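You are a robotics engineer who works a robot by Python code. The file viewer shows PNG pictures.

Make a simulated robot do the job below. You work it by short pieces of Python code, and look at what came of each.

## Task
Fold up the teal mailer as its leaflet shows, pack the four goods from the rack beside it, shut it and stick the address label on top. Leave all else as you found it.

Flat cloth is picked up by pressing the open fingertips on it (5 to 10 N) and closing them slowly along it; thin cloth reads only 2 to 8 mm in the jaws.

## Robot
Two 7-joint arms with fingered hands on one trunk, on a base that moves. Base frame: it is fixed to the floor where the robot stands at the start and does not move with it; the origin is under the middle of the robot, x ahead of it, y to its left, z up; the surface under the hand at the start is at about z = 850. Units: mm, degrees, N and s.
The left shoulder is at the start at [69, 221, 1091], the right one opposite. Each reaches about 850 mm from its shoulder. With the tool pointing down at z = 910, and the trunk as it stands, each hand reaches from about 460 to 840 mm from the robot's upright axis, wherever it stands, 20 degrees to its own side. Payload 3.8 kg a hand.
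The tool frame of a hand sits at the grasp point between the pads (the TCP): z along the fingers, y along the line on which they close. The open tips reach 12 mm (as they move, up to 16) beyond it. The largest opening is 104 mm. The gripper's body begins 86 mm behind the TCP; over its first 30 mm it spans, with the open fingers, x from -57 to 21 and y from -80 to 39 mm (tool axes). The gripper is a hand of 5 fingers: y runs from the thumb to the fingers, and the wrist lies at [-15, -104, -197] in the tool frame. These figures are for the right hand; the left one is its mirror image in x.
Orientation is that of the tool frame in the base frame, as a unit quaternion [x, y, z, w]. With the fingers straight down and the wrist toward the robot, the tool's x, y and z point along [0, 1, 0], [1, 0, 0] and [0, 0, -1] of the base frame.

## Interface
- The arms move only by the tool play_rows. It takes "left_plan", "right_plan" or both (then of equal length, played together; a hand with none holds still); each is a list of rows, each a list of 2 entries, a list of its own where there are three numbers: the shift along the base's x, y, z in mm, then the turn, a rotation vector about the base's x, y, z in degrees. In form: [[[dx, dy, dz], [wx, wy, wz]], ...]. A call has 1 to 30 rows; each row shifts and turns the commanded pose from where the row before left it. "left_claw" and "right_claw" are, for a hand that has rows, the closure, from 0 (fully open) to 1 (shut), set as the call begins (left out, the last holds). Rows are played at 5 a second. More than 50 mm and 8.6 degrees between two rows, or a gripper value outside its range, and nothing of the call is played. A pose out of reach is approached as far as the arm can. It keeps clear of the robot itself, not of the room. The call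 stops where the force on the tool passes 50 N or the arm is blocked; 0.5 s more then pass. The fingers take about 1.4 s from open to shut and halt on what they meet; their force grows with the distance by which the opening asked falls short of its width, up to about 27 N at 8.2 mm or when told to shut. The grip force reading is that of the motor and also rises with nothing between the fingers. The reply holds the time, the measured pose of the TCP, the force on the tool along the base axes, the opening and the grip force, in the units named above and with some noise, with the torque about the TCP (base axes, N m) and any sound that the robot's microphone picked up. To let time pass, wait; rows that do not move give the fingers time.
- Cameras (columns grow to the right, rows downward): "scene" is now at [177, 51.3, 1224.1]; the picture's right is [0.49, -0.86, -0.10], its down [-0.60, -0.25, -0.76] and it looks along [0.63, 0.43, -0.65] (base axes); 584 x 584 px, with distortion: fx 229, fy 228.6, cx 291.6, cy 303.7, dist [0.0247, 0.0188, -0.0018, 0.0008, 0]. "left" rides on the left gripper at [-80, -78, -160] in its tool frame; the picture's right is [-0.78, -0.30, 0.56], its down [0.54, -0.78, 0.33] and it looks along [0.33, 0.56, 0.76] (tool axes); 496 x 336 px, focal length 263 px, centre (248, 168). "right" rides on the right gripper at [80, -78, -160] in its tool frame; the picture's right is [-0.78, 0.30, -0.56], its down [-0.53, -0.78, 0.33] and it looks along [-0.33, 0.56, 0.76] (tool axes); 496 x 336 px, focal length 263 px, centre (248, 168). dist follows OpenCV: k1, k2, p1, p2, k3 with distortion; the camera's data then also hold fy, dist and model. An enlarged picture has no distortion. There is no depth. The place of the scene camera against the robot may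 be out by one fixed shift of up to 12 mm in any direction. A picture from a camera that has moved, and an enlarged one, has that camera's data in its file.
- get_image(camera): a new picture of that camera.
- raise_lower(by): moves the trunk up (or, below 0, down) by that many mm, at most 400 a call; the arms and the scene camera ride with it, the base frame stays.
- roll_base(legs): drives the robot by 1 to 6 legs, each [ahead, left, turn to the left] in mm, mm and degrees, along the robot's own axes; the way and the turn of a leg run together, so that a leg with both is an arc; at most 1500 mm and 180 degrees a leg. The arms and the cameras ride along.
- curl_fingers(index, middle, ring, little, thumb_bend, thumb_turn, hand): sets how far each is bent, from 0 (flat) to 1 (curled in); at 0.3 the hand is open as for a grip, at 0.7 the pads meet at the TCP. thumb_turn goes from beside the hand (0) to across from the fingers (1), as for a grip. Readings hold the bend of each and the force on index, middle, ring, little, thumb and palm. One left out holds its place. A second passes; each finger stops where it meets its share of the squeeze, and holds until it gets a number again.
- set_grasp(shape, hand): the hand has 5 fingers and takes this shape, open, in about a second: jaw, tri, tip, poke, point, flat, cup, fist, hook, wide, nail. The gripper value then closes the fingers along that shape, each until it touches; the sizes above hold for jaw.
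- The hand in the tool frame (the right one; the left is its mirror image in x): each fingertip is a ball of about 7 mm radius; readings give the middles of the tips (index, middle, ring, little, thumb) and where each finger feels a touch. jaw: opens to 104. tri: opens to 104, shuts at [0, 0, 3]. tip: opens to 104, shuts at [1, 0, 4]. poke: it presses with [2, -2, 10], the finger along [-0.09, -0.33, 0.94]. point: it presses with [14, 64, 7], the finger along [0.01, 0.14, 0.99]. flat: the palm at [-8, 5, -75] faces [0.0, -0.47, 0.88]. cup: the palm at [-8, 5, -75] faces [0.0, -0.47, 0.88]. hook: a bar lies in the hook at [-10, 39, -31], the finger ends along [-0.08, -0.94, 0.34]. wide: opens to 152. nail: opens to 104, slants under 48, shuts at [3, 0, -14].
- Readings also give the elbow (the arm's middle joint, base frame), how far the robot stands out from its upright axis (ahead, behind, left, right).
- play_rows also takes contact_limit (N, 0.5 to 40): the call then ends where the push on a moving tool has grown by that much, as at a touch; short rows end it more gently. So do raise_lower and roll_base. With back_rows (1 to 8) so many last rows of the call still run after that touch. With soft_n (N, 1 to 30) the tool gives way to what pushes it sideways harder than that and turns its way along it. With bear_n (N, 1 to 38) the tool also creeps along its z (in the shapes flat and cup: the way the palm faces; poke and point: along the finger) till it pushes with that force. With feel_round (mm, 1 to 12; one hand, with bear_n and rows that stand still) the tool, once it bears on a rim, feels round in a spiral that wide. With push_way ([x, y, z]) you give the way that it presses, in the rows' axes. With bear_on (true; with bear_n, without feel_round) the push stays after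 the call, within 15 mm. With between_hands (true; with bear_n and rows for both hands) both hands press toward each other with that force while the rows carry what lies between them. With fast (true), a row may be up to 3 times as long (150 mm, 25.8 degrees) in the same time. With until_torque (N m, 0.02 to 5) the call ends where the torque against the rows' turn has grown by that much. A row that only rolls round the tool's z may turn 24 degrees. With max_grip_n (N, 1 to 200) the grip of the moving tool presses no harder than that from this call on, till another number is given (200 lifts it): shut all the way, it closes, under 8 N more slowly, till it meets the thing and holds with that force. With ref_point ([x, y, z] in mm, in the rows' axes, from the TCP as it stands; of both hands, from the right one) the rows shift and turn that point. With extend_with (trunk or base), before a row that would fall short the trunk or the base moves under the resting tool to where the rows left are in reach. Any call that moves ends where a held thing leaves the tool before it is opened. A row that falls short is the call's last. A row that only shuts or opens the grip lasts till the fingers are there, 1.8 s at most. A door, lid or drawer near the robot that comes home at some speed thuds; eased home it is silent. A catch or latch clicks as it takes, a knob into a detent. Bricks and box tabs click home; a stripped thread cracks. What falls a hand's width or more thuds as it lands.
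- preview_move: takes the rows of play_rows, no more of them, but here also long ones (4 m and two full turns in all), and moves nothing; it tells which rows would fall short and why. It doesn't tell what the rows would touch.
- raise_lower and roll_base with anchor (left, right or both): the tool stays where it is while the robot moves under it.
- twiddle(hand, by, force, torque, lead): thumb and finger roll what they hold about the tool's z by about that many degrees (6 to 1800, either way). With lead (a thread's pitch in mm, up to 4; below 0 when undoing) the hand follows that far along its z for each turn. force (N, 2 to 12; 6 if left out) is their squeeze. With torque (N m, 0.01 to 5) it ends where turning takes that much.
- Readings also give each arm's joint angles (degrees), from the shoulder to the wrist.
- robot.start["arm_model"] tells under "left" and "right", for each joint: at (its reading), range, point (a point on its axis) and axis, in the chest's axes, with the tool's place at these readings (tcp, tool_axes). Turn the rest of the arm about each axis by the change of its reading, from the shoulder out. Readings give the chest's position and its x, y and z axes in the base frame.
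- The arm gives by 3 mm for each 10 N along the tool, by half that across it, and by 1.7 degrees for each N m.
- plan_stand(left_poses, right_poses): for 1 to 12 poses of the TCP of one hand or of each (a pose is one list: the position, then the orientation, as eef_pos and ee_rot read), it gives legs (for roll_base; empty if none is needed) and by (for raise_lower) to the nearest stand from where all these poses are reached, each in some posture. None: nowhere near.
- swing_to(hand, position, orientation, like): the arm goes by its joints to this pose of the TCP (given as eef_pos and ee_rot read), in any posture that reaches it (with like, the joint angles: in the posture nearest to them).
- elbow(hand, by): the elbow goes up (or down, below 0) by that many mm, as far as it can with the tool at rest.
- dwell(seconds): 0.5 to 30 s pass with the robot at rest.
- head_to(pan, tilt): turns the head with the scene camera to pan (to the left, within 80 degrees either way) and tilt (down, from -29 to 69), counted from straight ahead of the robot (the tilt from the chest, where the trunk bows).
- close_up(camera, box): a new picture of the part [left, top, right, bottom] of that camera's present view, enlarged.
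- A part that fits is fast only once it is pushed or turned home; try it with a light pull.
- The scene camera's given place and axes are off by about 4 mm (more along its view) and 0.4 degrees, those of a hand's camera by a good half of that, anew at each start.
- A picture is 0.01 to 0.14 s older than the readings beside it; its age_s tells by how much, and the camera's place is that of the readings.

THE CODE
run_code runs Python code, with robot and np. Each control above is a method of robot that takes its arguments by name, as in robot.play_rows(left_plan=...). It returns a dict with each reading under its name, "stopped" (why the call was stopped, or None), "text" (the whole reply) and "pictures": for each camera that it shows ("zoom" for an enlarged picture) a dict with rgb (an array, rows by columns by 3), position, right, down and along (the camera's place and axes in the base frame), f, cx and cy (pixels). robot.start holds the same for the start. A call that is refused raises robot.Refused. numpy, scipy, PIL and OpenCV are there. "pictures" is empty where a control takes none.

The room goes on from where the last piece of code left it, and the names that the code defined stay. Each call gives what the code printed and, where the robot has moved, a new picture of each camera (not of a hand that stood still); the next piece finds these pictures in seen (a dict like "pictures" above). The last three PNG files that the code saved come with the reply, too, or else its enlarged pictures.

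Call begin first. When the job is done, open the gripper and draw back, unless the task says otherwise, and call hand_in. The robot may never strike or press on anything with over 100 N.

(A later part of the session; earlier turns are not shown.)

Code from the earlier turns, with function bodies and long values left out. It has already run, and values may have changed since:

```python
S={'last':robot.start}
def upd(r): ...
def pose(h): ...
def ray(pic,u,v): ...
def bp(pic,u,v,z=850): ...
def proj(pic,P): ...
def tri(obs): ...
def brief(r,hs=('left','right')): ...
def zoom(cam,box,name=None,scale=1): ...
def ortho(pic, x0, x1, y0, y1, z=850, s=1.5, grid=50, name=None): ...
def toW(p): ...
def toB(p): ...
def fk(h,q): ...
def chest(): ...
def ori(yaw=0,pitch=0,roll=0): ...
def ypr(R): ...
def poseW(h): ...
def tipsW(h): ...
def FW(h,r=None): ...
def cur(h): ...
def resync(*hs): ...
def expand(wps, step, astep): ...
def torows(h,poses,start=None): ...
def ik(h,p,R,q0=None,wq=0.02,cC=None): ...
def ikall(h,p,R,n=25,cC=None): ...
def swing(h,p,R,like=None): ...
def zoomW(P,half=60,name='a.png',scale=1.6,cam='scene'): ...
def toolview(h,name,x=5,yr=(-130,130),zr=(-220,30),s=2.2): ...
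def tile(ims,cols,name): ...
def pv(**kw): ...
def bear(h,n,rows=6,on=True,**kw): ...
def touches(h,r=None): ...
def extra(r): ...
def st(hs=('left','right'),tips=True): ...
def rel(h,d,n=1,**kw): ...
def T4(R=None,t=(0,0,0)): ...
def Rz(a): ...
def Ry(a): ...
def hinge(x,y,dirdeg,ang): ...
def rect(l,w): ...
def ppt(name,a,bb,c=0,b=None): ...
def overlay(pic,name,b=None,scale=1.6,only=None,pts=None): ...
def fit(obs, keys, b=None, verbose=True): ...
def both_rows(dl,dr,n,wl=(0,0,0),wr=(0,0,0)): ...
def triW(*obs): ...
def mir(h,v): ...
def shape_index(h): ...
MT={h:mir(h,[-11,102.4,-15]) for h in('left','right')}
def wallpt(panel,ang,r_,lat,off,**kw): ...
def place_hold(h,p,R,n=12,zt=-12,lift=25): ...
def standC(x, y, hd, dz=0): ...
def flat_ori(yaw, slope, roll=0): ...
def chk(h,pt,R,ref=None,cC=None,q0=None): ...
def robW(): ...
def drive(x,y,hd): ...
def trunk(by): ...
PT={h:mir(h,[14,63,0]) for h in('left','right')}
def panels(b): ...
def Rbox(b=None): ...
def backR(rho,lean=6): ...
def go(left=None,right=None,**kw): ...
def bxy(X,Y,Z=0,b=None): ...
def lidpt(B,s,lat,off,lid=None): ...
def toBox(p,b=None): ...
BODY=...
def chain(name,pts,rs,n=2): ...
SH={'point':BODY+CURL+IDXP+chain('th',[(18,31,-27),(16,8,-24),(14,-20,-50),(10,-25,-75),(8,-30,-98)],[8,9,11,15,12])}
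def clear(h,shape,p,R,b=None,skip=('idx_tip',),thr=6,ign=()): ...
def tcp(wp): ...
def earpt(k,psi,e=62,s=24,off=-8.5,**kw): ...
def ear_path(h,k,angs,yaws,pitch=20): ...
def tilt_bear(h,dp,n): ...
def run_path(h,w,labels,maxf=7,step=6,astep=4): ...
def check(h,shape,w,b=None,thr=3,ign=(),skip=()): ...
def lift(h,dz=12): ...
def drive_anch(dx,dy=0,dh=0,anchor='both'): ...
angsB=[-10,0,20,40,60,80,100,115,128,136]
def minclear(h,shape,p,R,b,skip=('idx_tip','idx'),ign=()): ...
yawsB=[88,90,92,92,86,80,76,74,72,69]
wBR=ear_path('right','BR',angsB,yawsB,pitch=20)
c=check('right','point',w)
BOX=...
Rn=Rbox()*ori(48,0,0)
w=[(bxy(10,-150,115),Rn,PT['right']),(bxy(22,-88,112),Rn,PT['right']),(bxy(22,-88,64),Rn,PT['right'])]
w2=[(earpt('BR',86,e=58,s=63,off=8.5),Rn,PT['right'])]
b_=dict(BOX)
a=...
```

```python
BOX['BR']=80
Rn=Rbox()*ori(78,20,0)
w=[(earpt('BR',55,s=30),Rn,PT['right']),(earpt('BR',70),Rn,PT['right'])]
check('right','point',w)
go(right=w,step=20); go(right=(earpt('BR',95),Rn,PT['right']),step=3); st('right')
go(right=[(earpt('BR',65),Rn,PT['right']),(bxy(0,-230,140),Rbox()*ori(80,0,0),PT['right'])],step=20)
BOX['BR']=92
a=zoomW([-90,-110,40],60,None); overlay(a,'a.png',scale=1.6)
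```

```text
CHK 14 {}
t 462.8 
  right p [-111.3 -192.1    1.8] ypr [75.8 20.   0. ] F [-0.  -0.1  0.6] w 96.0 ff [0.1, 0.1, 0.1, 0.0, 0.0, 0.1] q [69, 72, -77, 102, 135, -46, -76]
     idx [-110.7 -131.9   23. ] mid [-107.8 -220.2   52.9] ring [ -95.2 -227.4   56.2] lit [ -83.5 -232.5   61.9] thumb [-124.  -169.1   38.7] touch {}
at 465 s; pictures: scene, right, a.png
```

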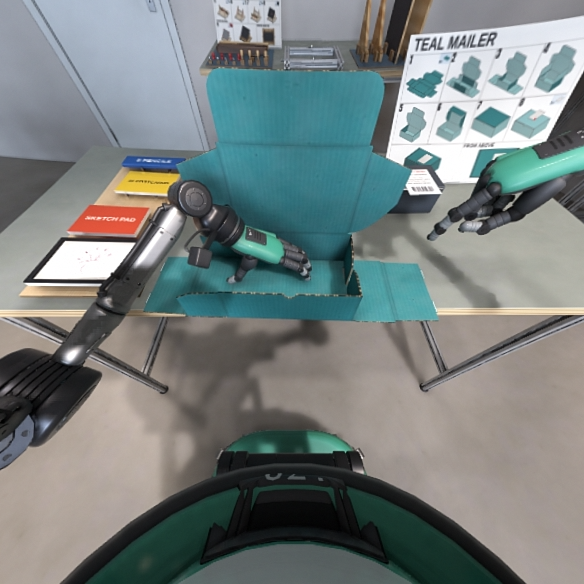

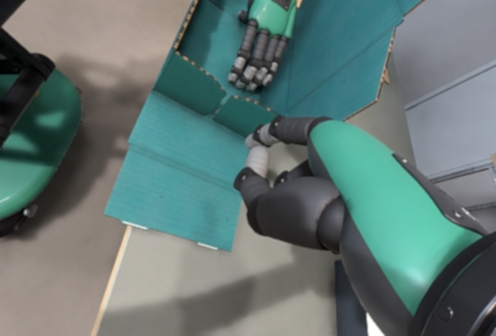

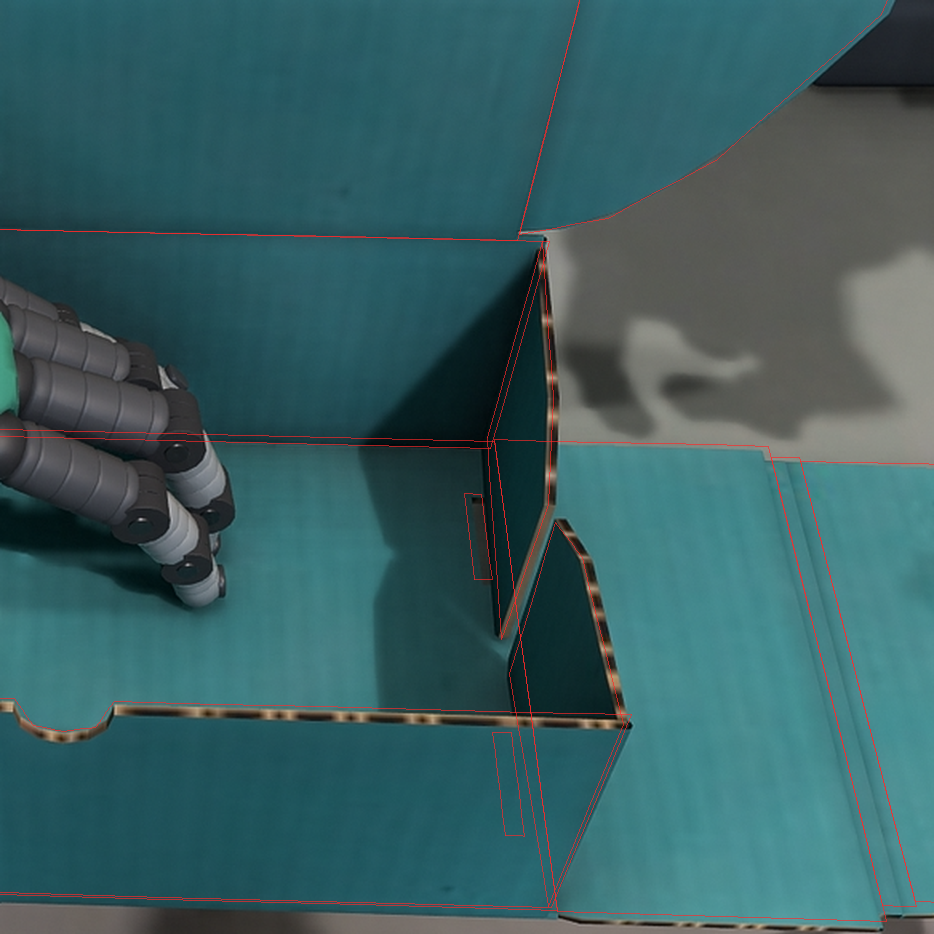

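```python
SH['jaw']=BODY+chain('idx',[(6,59,3),(6,59,-12),(6,57,-40),(6,30,-83)],[7,7.5,9,11])+chain('mid',[(-11,59,4),(-11,61,-22),(-11,59,-48),(-11,32,-85)],[7,7.5,9,11])+chain('ring',[(-28,60,0),(-28,61,-24),(-28,58,-50),(-28,30,-87)],[7,7.5,9,11])+chain('lit',[(-43,57,-19),(-44,55,-35),(-45,48,-57),(-46,22,-90)],[7,7.5,9,11])+chain('th',[(0,-60,2),(0,-56,-21),(2,-44,-55),(5,-35,-80),(8,-30,-98)],[8,9,11,15,12])
lift('left',20); p0,_=poseW('left')
wl=[(p0+[-12,0,100],None),(bxy(-50,260,130),Rbox()*ori(-60,10,0))]
RR=Rbox()*ori(90,0,0)
wr=[(bxy(-8,-20,125),RR),(bxy(-4,-20,28),RR)]
if pv(left=wl):
    go(left=wl); upd(robot.set_grasp(shape='point',hand='left')); upd(robot.set_grasp(shape='jaw',hand='right'))
    check('right','jaw',wr)
    if pv(right=wr):
        go(right=wr,step=20); go(right=(bxy(-4,-20,5),RR),step=2,contact_limit=3,quiet=True); bear('right',6,on=False); st('right')
        r=rel('right',Rbox().apply([28,0,0]),8,bear_n=6); bear('right',22); st('right')
        a=zoomW([-110,0,70],160,None); overlay(a,'a.png',scale=1.9)
```

```text
PV 8 rows: every row is in reach
CHK 32 {}
PV 9 rows: every row is in reach
t 479.9 
  right p [-127.2  -23.5   14.7] ypr [87.5  0.6 -0. ] F [-0.2 -2.5  6.3] w 101.3 ff [0.0, 6.3, 0.1, 0.1, 0.0, 0.0] q [80, 43, -82, 104, 96, -56, -34]
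     idx [-130.9   35.4   13.7] mid [-113.6   35.2   11.6] ring [-96.2  34.6  15.9] lit [-81.9  28.3  31.6] thumb [-129.3  -82.8   13.2] touch {'mid': [-114.7, 37.9, 3.3]}
t 483.7 
  right p [-98.3 -23.5  12. ] ypr [87.6  2.  -0.7] F [-4.3 -4.3 23.2] w 95.8 ff [0.0, 18.9, 0.0, 0.1, 4.4, 0.5] q [79, 40, -80, 97, 98, -57, -40]
     idx [-102.    35.4   12.4] mid [-86.   35.1  10.2] ring [-67.3  34.6  15. ] lit [-53.9  28.1  32.5] thumb [-100.7  -84.6    8.9] touch {'mid': [-87.6, 37.5, 1.9], 'thumb': [-100.7, -83.5, 2.7]}
at 484 s; pictures: scene, right, left, a.png
```

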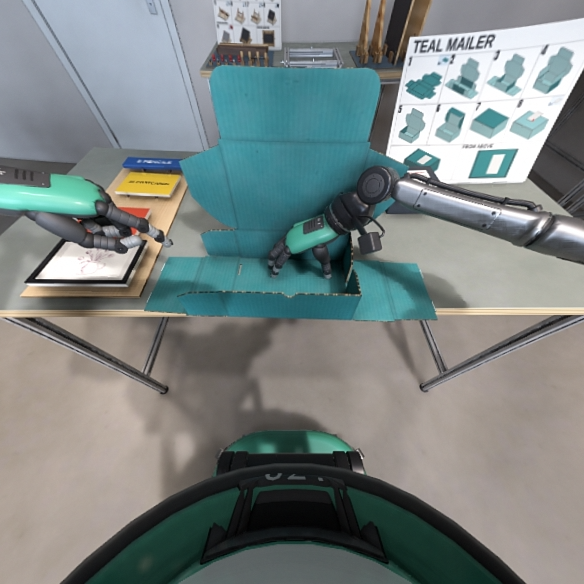

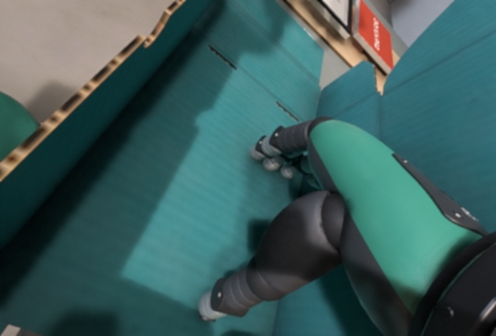

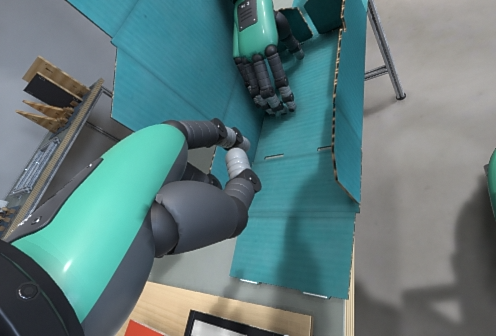

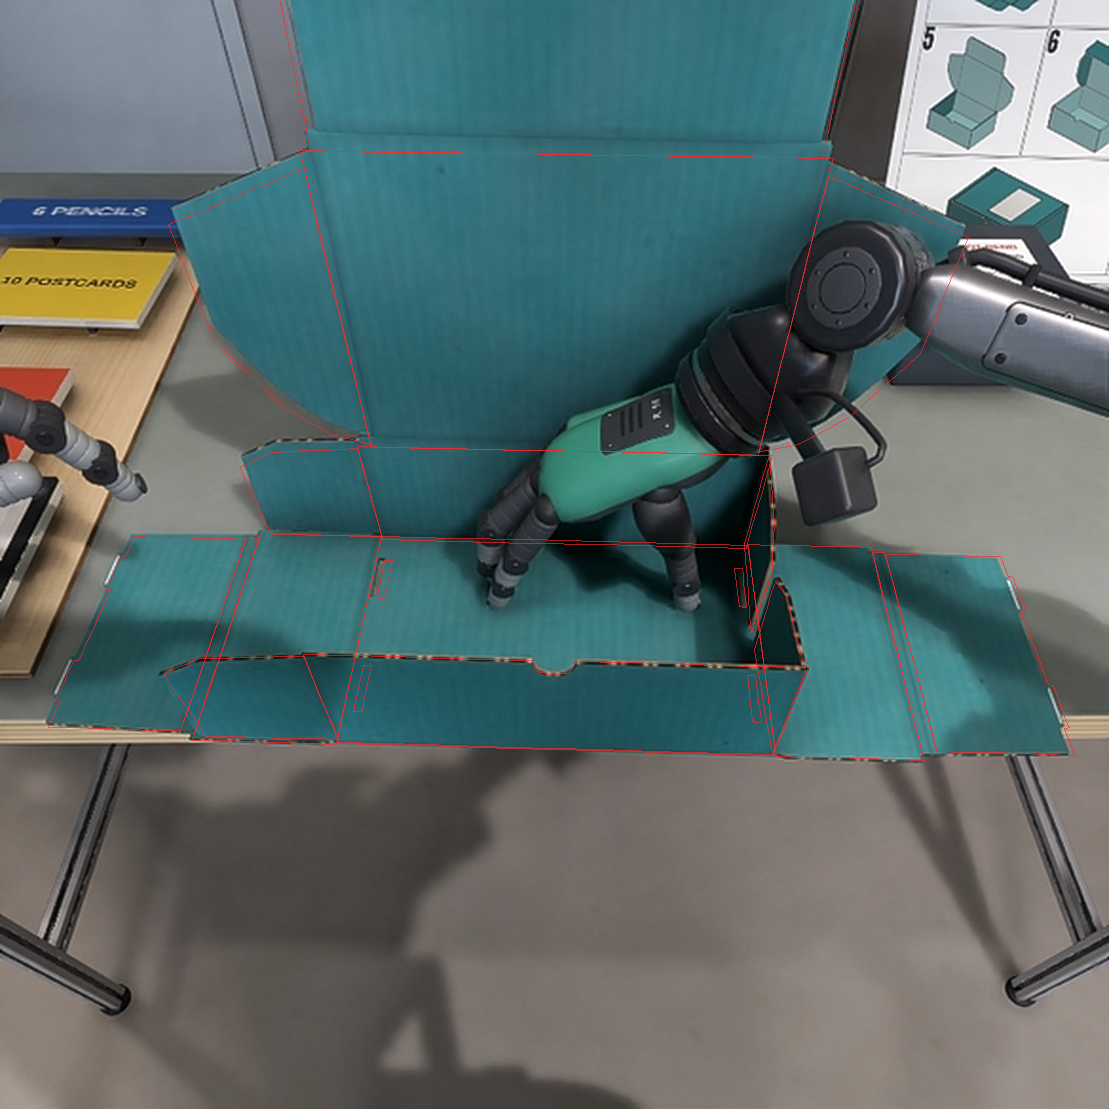

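```python
tilt_bear('right',1.5,22); print(S['last']['right_finger forces'])
BOX.update(B=88,lid=-1)
angsF=[-12,0,20,40,60,80,100,115,128,136]
wFL=ear_path('left','FL',angsF,[62,62,62,64,68,74,82,88,92,95])
w=[(bxy(-112,215,120),Rbox()*ori(-62,20,0),PT['left']),(bxy(-108,200,50),Rbox()*ori(-62,20,0),PT['left']),wFL[0]]
c=check('left','point',w)
if pv(left=w+wFL[1:]) and all(v[0]>0 for v in c.values()):
    go(left=w,step=20)
    ok=run_path('left',wFL[1:],angsF[1:],maxf=5)
    BOX['FL']=134
    a=zoomW([-120,90,40],70,None); i1=overlay(a,None,scale=1.2)
    if ok: go(left=[wFL[i] for i in (8,7,6,5,4)],step=8,hold=2); BOX['FL']=92
    a=zoomW([-120,90,40],70,None); i2=overlay(a,None,scale=1.2); tile([i1,i2],2,'a.png')
```

```text
[0.0, 10.2, 0.0, 0.0, 11.2, 0.4]
FL -12 62 [-102.  183.   26.] []
FL 0 62 [-90. 186.  26.] ['idx-FL:1']
FL 20 62 [-68. 185.  25.] ['idx-FL:2']
FL 40 64 [-48. 177.  24.] ['idx-FL:3']
FL 60 68 [-32. 162.  24.] ['idx-FL:4']
FL 80 74 [-22. 143.  23.] ['idx-FL:4']
FL 100 82 [-19. 122.  23.] ['idx-FL:3']
FL 115 88 [-21. 106.  23.] ['idx-FL:3']
FL 128 92 [-27.  93.  24.] ['idx-FL:3']
FL 136 95 [-32.  85.  24.] ['idx-FL:3']
CHK 17 {}
PV 15 rows: every row is in reach
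0 [-0.2 -0.3 -0.5] [0.1, 0.0, 0.0, 0.1, 0.1, 0.0] {} | [-1.5 -1.1 21. ]
20 [-1.9  0.6  0.3] [1.1, 0.1, 0.0, 0.0, 0.1, 0.1] {'idx': [-62.0, 182.0, 22.0]} | [-1.8 -2.4 21.8]
40 [-0.9  1.5  0.9] [0.9, 0.1, 0.0, 0.0, 0.1, 0.0] {'idx': [-42.0, 173.0, 21.0]} | [-1.6 -2.  22.1]
60 [-0.5  0.8  0.1] [0.8, 0.0, 0.0, 0.0, 0.1, 0.1] {'idx': [-28.0, 158.0, 19.0]} | [-0.9 -1.5 21.1]
80 [0.3 1.1 0.3] [0.7, 0.0, 0.0, 0.0, 0.0, 0.1] {'idx': [-17.0, 139.0, 21.0]} | [-1.2 -2.2 21.4]
100 [0.6 0.8 0.2] [0.7, 0.0, 0.0, 0.0, 0.1, 0.0] {'idx': [-24.0, 116.0, 20.0]} | [-1.8 -1.6 22.2]
115 [-0.3 -0.3  0.1] [0.7, 0.0, 0.1, 0.1, 0.0, 0.0] {'idx': [-26.0, 100.0, 21.0]} | [-2.  -2.3 21.6]
128 [1.3 0.3 0.2] [0.9, 0.1, 0.0, 0.0, 0.0, 0.0] {'idx': [-31.0, 87.0, 21.0]} | [-1.3 -1.4 22. ]
136 [-0.3  1.3  0.4] [1.0, 0.1, 0.0, 0.1, 0.0, 0.0] {'idx': [-37.0, 79.0, 21.0]} | [-1.6 -1.6 21.9]
at 507 s; pictures: scene, right, left, a.png
```

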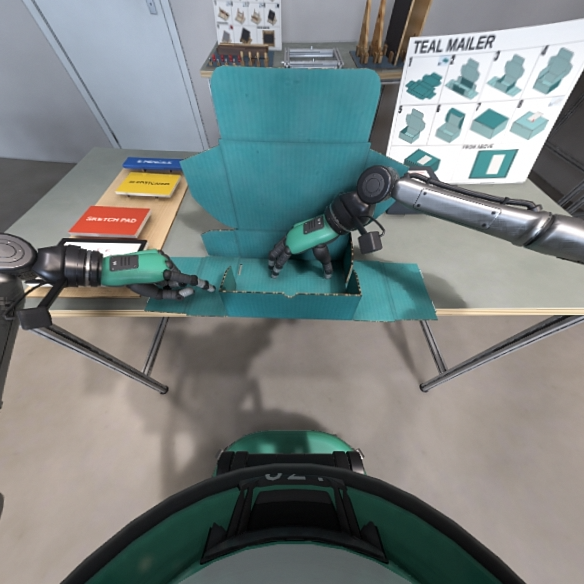

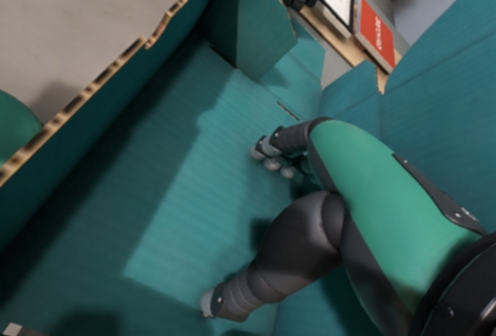

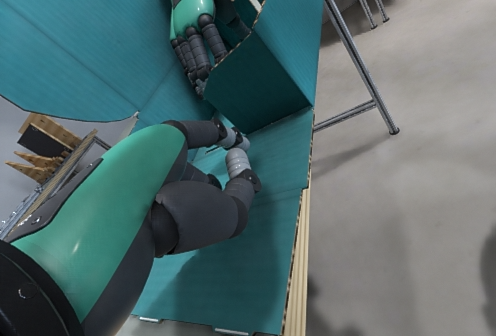

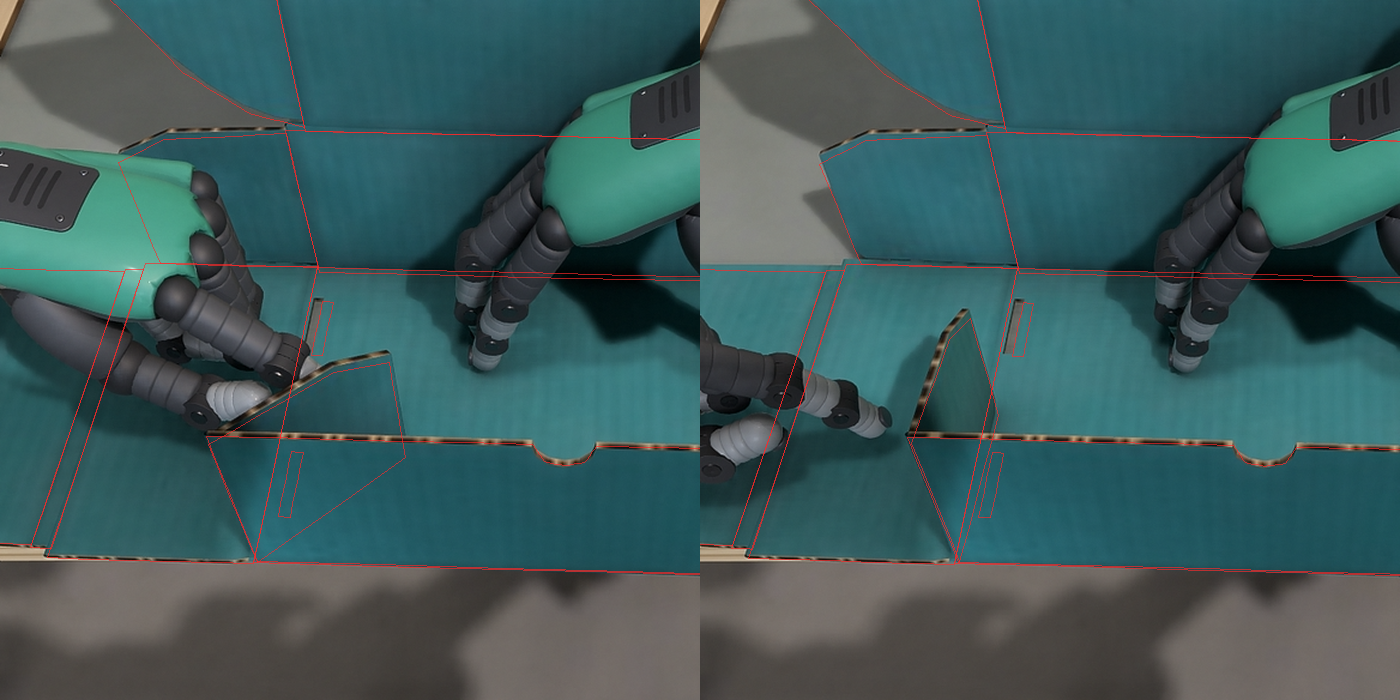

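```python
BOX.update(FL=91,B=87)
angsB=[-12,0,20,40,60,80,100,115,128,137]
wBL=ear_path('left','BL',angsB,[88,90,92,92,86,80,76,74,72,68],pitch=20)
w=[(bxy(-10,222,45),Rbox()*ori(-72,20,0),PT['left']),(bxy(55,222,40),Rbox()*ori(-88,20,0),PT['left']),(bxy(103,220,32),Rbox()*ori(-86,20,0),PT['left']),wBL[0]]
c=check('left','point',w)
if pv(left=w+wBL[1:]) and all(v[0]>0 for v in c.values()):
    go(left=w,step=15)
    ok=run_path('left',wBL[1:],angsB[1:],maxf=4.5)
    BOX['BL']=134
    a=zoomW([-90,90,40],70,None); i1=overlay(a,None,scale=1.2)
    if ok: go(left=[wBL[i] for i in (8,7,6,5,4)],step=8,hold=2); BOX['BL']=92
    a=zoomW([-90,90,40],70,None); i2=overlay(a,None,scale=1.2); tile([i1,i2],2,'a.png')
```

```text
BL -12 88 [104. 183.  24.] []
BL 0 90 [ 92. 186.  25.] ['idx-BL:-0']
BL 20 92 [ 70. 185.  26.] ['idx-BL:1']
BL 40 92 [ 50. 177.  27.] ['idx-BL:2']
BL 60 86 [ 34. 162.  28.] ['idx-BL:3']
BL 80 80 [ 24. 143.  29.] ['idx-BL:3']
BL 100 76 [ 21. 122.  29.] ['idx-BL:4']
BL 115 74 [ 24. 106.  29.] ['idx-BL:4']
BL 128 72 [29. 93. 28.] ['idx-BL:3']
BL 137 68 [35. 84. 28.] ['idx-BL:3']
CHK 21 {}
PV 16 rows: every row is in reach
0 [-0.1 -0.1 -0.1] [0.0, 0.0, 0.0, 0.0, 0.0, 0.0] {} | [-0.9 -0.5 20.5]
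20 [ 1.  -0.7  0.9] [1.0, 0.0, 0.1, 0.1, 0.0, 0.0] {'idx': [63.0, 184.0, 25.0]} | [-1.6 -1.  22.1]
40 [ 1.1  1.2 -0.4] [0.9, 0.0, 0.0, 0.0, 0.0, 0.0] {'idx': [45.0, 173.0, 23.0]} | [-2.1 -1.9 21.6]
60 [0.5 1.1 0.8] [0.9, 0.0, 0.1, 0.0, 0.0, 0.1] {'idx': [29.0, 154.0, 26.0]} | [-1.4 -2.1 21.7]
80 [1.3 1.1 0.1] [1.0, 0.0, 0.0, 0.1, 0.1, 0.1] {'idx': [19.0, 138.0, 27.0]} | [-1.8 -0.4 21.9]
100 [ 0.2  1.2 -0.2] [0.8, 0.0, 0.0, 0.0, 0.0, 0.0] {'idx': [25.0, 116.0, 26.0]} | [-1.2 -1.8 20.8]
115 [-0.1  1.   0.7] [0.7, 0.0, 0.1, 0.0, 0.1, 0.0] {'idx': [29.0, 101.0, 26.0]} | [-0.9 -0.6 22.4]
128 [-1.6 -0.2 -0.1] [1.1, 0.0, 0.1, 0.0, 0.1, 0.1] {'idx': [35.0, 89.0, 26.0]} | [-1.  -0.8 21.2]
137 [-0.9  2.1  0.3] [1.2, 0.0, 0.0, 0.0, 0.0, 0.0] {'idx': [40.0, 81.0, 25.0]} | [-2.1 -1.7 21.8]
at 527 s; pictures: scene, left, a.png
```

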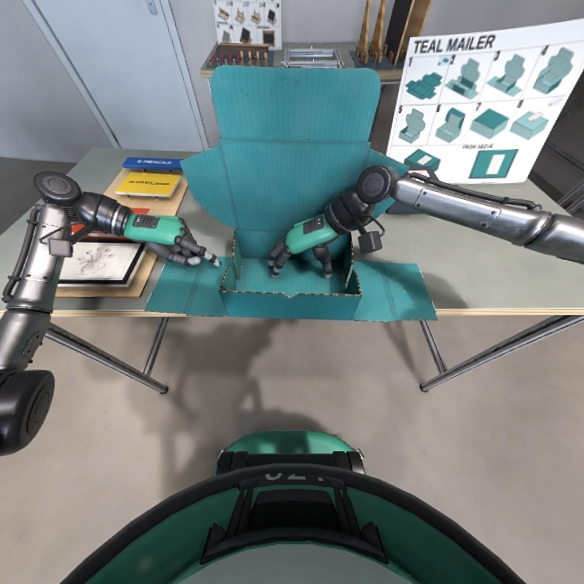

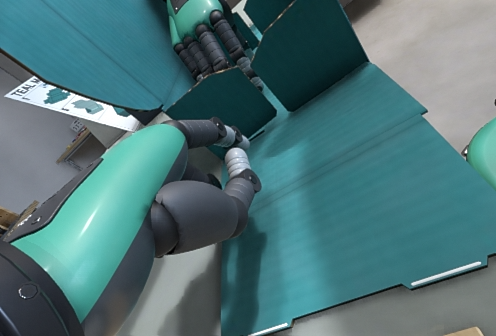

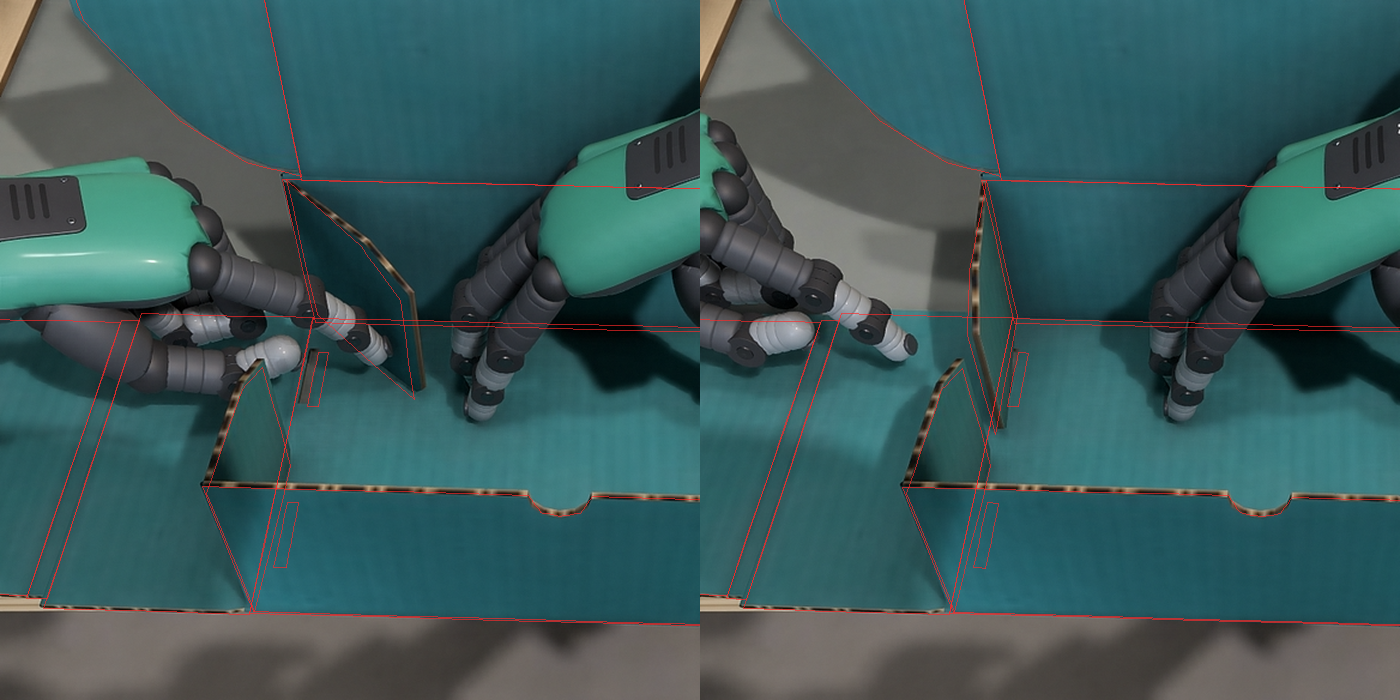

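```python
BOX.update(BL=95)
w=[(bxy(0,200,80),Rbox()*ori(-80,15,0),PT['left']),(bxy(60,150,150),Rbox()*ori(-70,-10,0),PT['left'])]
w=[(bxy(0,200,80),Rbox()*ori(-80,15,0),PT['left']),(bxy(10,250,75),Rbox()*ori(-10,-5,0))]
check('left','point',w)
if pv(left=w):
    go(left=w)
    pl=robot.get_image(camera='left')['pictures']['left']; overlay(pl,'a.png',scale=2.4)
    print(toBox(toW(pl['position'])))
    b=zoom('left',[250,60,496,226],'b.png',2.4)
```

```text
CHK 22 {}
PV 11 rows: every row is in reach
[-68.8 182.7 241.1]
at 533 s; pictures: scene, left, a.png, b.png
```

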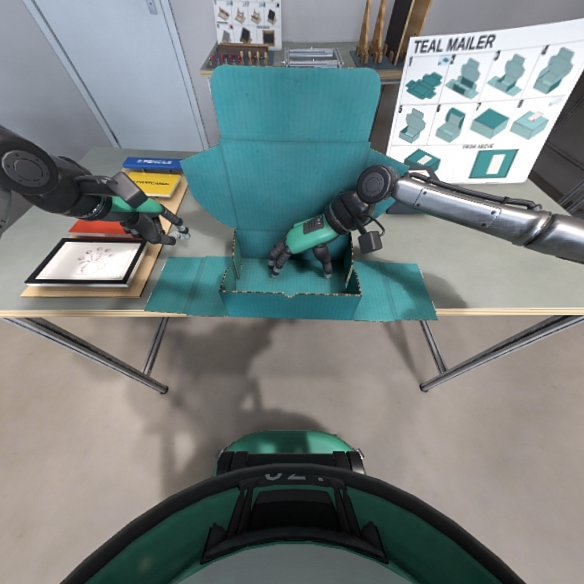

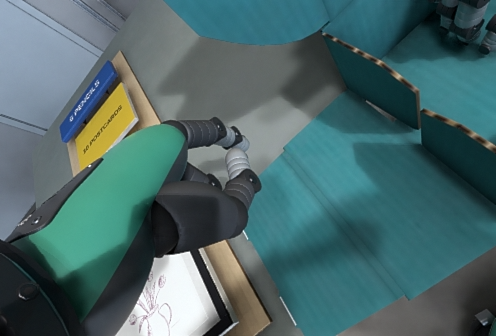

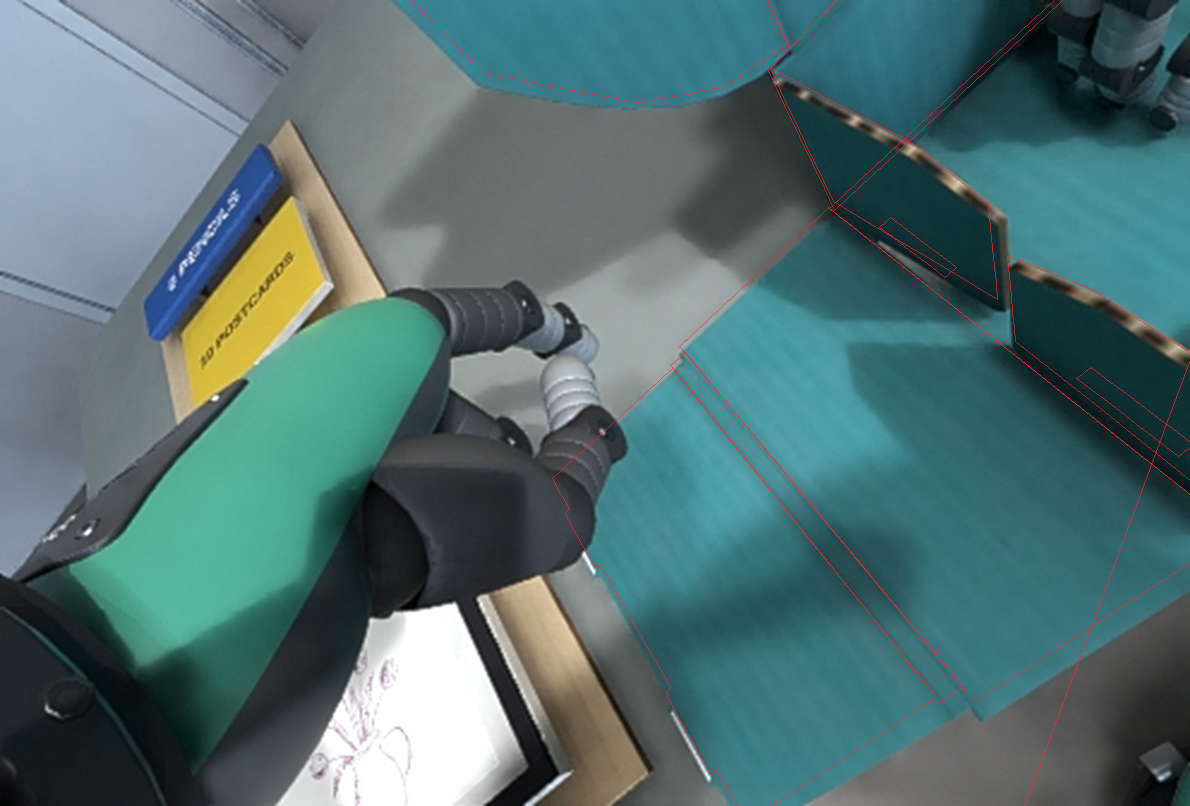

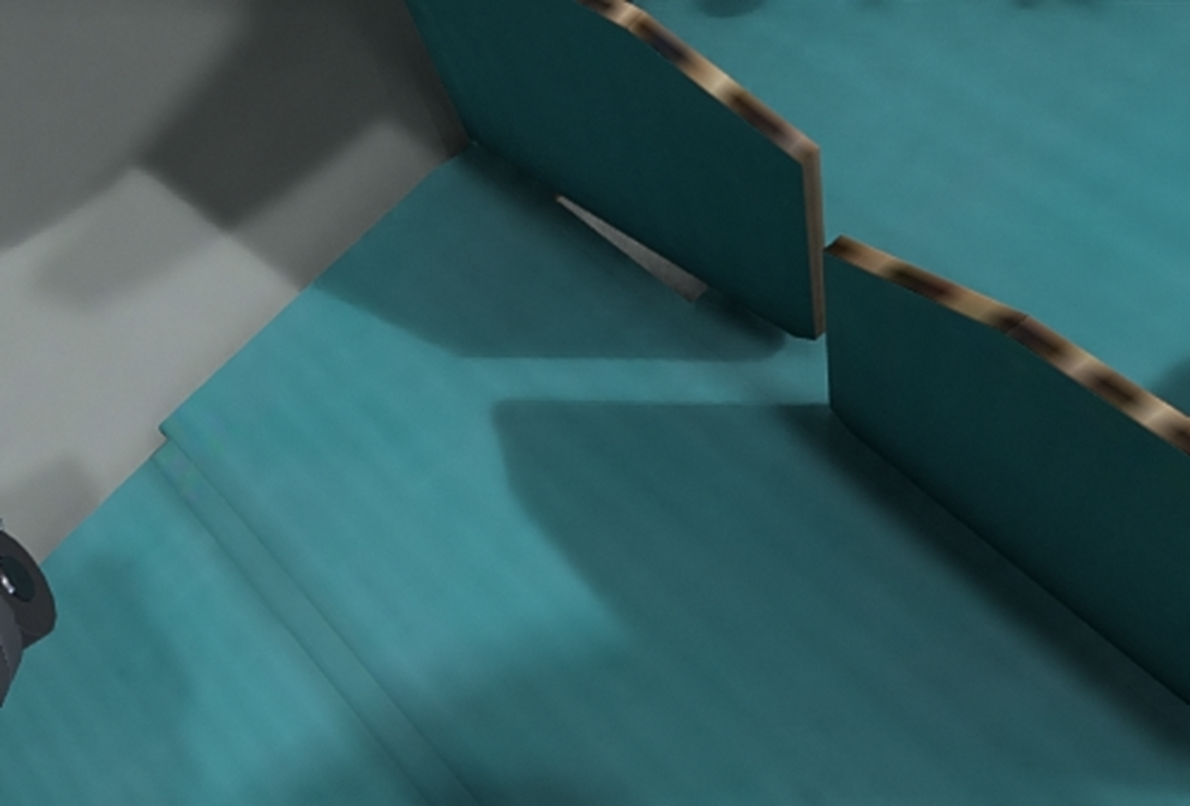

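```python
def take_hold(h,Y,X0=-4,X1=22,n=22,via=None):
    sg=1 if h=='right' else -1
    upd(robot.set_grasp(shape='jaw',hand=h))
    R=Rbox()*ori(sg*90,2,0)
    w=(via or [])+[(bxy(X0-6,Y,128),R),(bxy(X0,Y,28),R)]
    c=check(h,'jaw',w)
    if not(pv(**{h:w}) and all(v[0]>0 for v in c.values())): return False
    go(**{h:w},step=20); go(**{h:(bxy(X0,Y,5),R)},step=2,contact_limit=3,quiet=True); bear(h,5,on=False,rows=3)
    if X1!=X0: rel(h,Rbox().apply([X1-X0,0,0]),8,bear_n=5)
    bear(h,n); st(h); return True
lift('right',18); p0,_=poseW('right')
wr=[(p0+[-28,0,10],None),(p0+[-35,0,105],None),(bxy(-60,-250,140),Rbox()*ori(60,15,0))]
go(right=wr,step=20); upd(robot.set_grasp(shape='flat',hand='right'))
BOX.update(B=91)
ok=take_hold('left',38,via=[(bxy(-20,250,135),Rbox()*ori(-50,0,0))])
a=zoomW([-110,-40,70],160,None); BOX.update(B=88); overlay(a,'a.png',scale=1.9)
Rs=flat_ori(35,0)
wr=[([-232,-225,70],Rs,MT['right']),([-232,-225,-17],Rs,MT['right']),([-199,-222,-17],Rs,MT['right'])]
pv(right=wr)
```

```text
CHK 36 {}
PV 13 rows: every row is in reach
t 556.6 
  left p [-100.8   31.5   12.4] ypr [-92.2   1.6   0.6] F [ 0.2 -0.8 22.9] w 93.6 ff [0.0, 6.4, 0.0, 0.0, 17.2, 0.2] q [47, 22, -34, 96, 71, -89, -48]
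     idx [-108.6  -26.8   10.6] mid [-92.1 -27.9  10.9] ring [-75.  -30.   14.3] lit [-59.5 -26.2  32.8] thumb [-97.9  88.1   8.7] touch {'mid': [-94.6, -29.9, 1.9], 'thumb': [-101.3, 95.1, 2.4]}
PV 8 rows: right hand would fall short: row 3, 4, 5 (row 3: joint 4 at its end (1 is at the shoulder); short by 12.0 mm and 2.0 degrees; another posture of the arm reaches the last pose; with extend_with the robot looks for a place from which the rows are in reach)
at 558 s; pictures: scene, right, left, a.png
```

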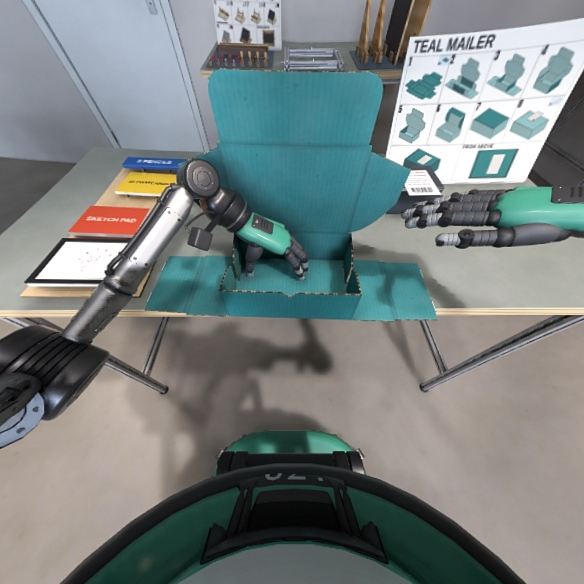

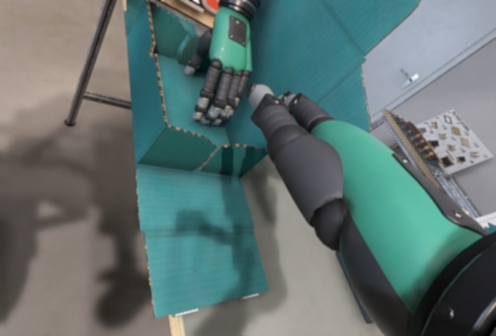

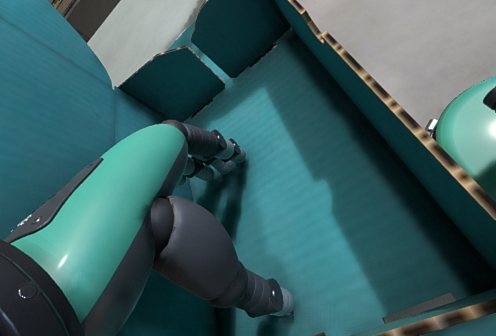

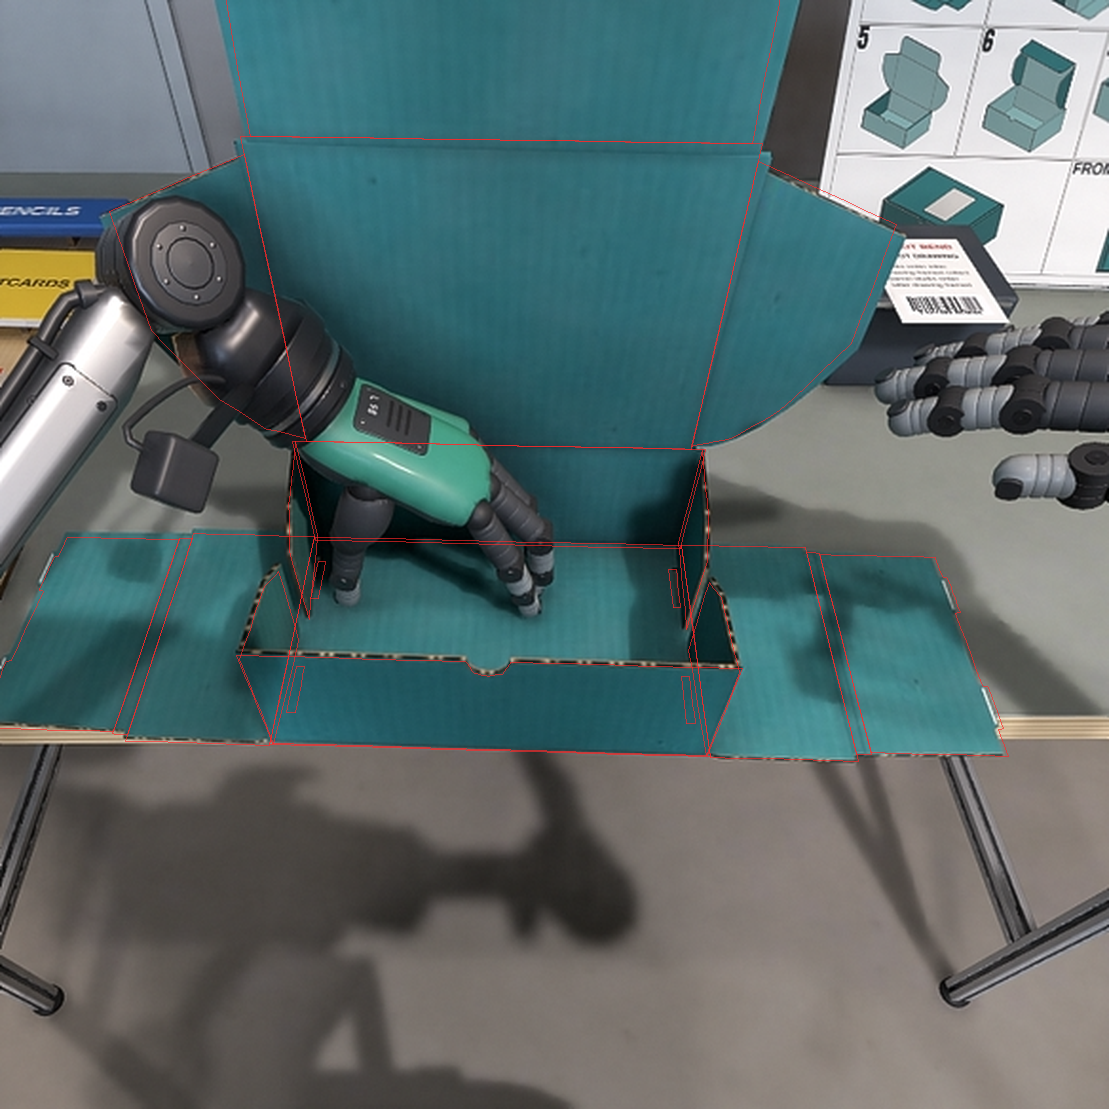

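```python
SH['flat']=BODY+chain('idx',[(10.4,92.2,-20.7),(9,79,-34),(8,62,-52),(6,30,-83)],[7,7.5,9,11])+chain('mid',[(-11,102.4,-15),(-11,88,-32),(-11,69,-53),(-11,32,-85)],[7,7.5,9,11])+chain('ring',[(-34,99,-25),(-33,85,-40),(-31,66,-58),(-28,30,-87)],[7,7.5,9,11])+chain('lit',[(-55,76,-36),(-53,64,-48),(-51,50,-62),(-46,22,-90)],[7,7.5,9,11])+chain('th',[(40,57,-47),(42,36,-55),(38,5,-72),(28,-15,-88),(14,-30,-100)],[8,9,11,15,12])
bear('left',5,on=False,rows=3); rel('left',Rbox().apply([7,0,0]),3,bear_n=5); tilt_bear('left',-1.0,22)
Rs=flat_ori(50,0)
wr=[([-238,-222,70],Rs,MT['right']),([-238,-222,-20],Rs,MT['right']),([-205,-218,-20],Rs,MT['right'])]
check('right','flat',wr)
if pv(right=wr):
    go(right=wr[:2]); go(right=wr[2],step=5,contact_limit=3); st('right')
    w=[([-205,-216,z],Rs,MT['right']) for z in (0,15,30,45)]
    ok=run_path('right',w,[0,15,30,45],maxf=6)
    BOX.update(R=28,B=87)
    a=zoomW([-130,-150,50],100,None); overlay(a,'a.png',scale=1.6)
```

```text
CHK 25 {'ring-R2': (2.0, 23), 'lit-R2': (-2.0, 24), 'ring_tip-table': (5.0, 24)}
PV 7 rows: every row is in reach
t 569.1 
  right p [-266.2 -276.1  -80.6] ypr [50.3 27.6  0.1] F [ 0.4  0.5 -0.5] w 95.9 ff [0.0, 0.0, 0.1, 0.1, 0.0, 0.1] q [110, 112, -148, 121, 162, -27, -120]
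     idx [-228.3 -211.7  -13.6] mid [-202.7 -217.8  -14.3] ring [-193.3 -238.7  -13.9] lit [-193.  -273.   -14.6] thumb [-280.7 -228.8  -13.1] touch {}
0 [ 0.2 -0.1  0.3] [0.0, 0.3, 0.5, 0.0, 0.0, 0.1] {'ring': [-78.0, -255.0, 20.0]} | [ 1.5  1.2 22.6]
15 [-0.9  0.  -0.9] [0.1, 1.5, 0.0, 0.0, 0.0, 0.0] {'mid': [-78.0, -215.0, 27.0]} | [ 2.2  0.7 20.8]
30 [ 0.3 -0.7 -1.5] [0.0, 1.8, 0.0, 0.1, 0.0, 0.0] {'mid': [-77.0, -212.0, 42.0]} | [ 1.8  0.  21.4]
45 [-0.  -0.2 -0.3] [0.0, 1.5, 0.1, 0.0, 0.0, 0.0] {'mid': [-74.0, -207.0, 52.0]} | [ 1.1 -0.4 21. ]
at 575 s; pictures: scene, right, left, a.png
```

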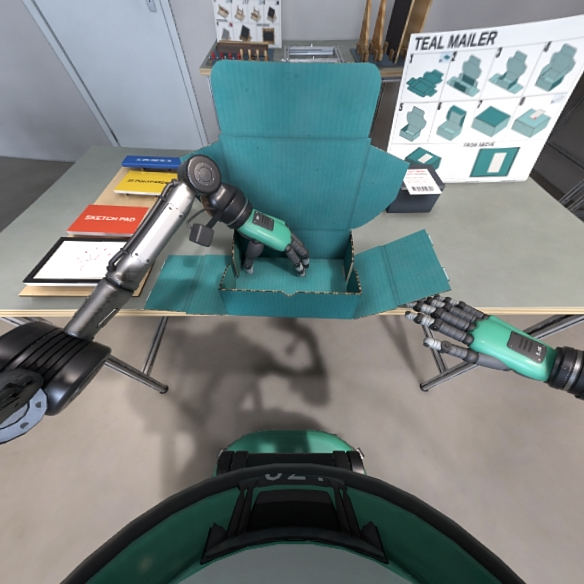

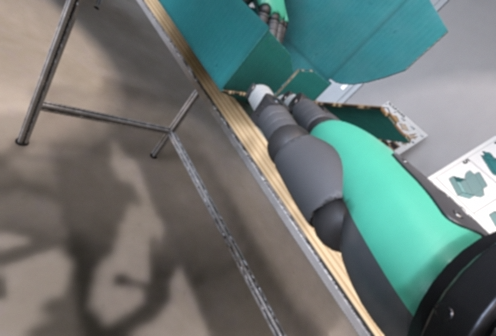

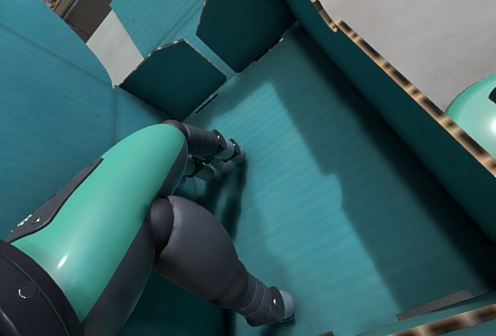

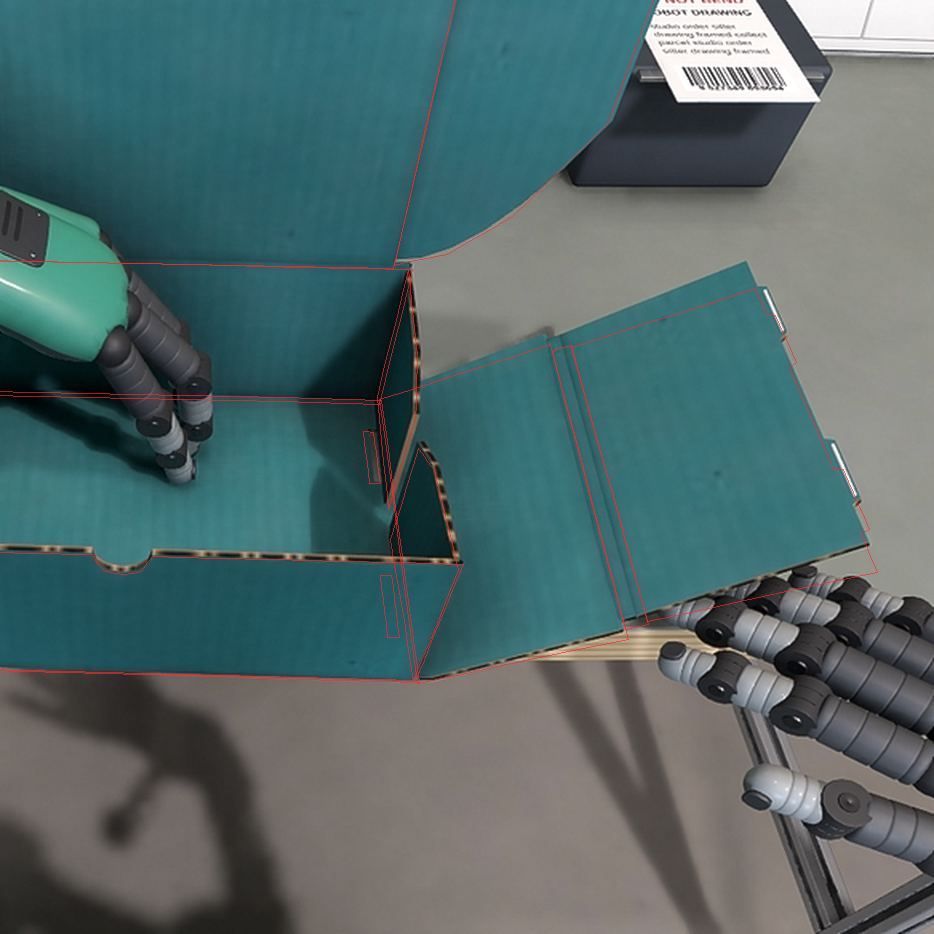

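```python
def sidept(k,u,z,X=-10):
    sg=1 if k=='L' else -1; return bxy(X,sg*(126.5-u),z)
def sideR(k,pitch): return Rbox()*ori(-90 if k=='L' else 90,pitch,0)
w=[(sidept('R',-88,46,-50),Rbox()*flat_ori(65,0),MT['right']),(sidept('R',-84,48,-8),Rbox()*flat_ori(86,0),MT['right'])]
us=[-66,-50,-36,-24,-15,-9.5]; zs=[54,60,64,66,66,66]
w2=[(sidept('R',u,z,-8),Rbox()*flat_ori(88,0),MT['right']) for u,z in zip(us,zs)]
if pv(right=w+w2):
    ok=run_path('right',w,['in1','in2'],maxf=5,step=8)
    if ok: ok=run_path('right',w2,us,maxf=6,step=4)
    BOX.update(R=90); st('right')
    a=zoomW([-120,-100,80],100,None); overlay(a,'a.png',scale=1.6)
```

```text
PV 11 rows: every row is in reach
in1 [ 0.9 -1.6  0. ] [0.3, 1.0, 0.1, 0.0, 0.1, 0.1] {'idx': [-80.0, -211.0, 56.0], 'mid': [-52.0, -205.0, 52.0]} | [ 2.9 -1.2 21.9]
in2 [ 0.5 -0.3 -1.5] [0.0, 1.2, 0.0, 0.1, 0.0, 0.1] {'mid': [-9.0, -207.0, 59.0]} | [ 2.5 -2.6 21.1]
-66 [-0.1 -1.5  0.4] [0.1, 3.3, 0.0, 0.0, 0.0, 0.0] {'mid': [-13.0, -185.0, 66.0]} | [ 2. -1. 21.]
-50 [ 1.2 -4.3  4.1] [0.0, 6.3, 0.1, 0.0, 0.0, 0.0] {'mid': [-13.0, -171.0, 76.0]} | [ 2.7 -1.2 21.8]
  halted
t 583.6 
  right p [-154.7 -263.     1.2] ypr [86.1 29.  -0.3] F [ 1.2 -4.3  4.1] w 95.9 ff [0.0, 6.3, 0.1, 0.0, 0.0, 0.0] q [95, 78, -114, 93, 163, -62, -109]
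     idx [-162.1 -190.5   69.8] mid [-138.5 -180.1   72.7] ring [-118.  -192.    69.6] lit [ -97.6 -219.4   68.7] thumb [-194.6 -234.5   69.1] touch {'mid': [-141.7, -173.1, 76.4]}
at 584 s; pictures: scene, right, a.png
```

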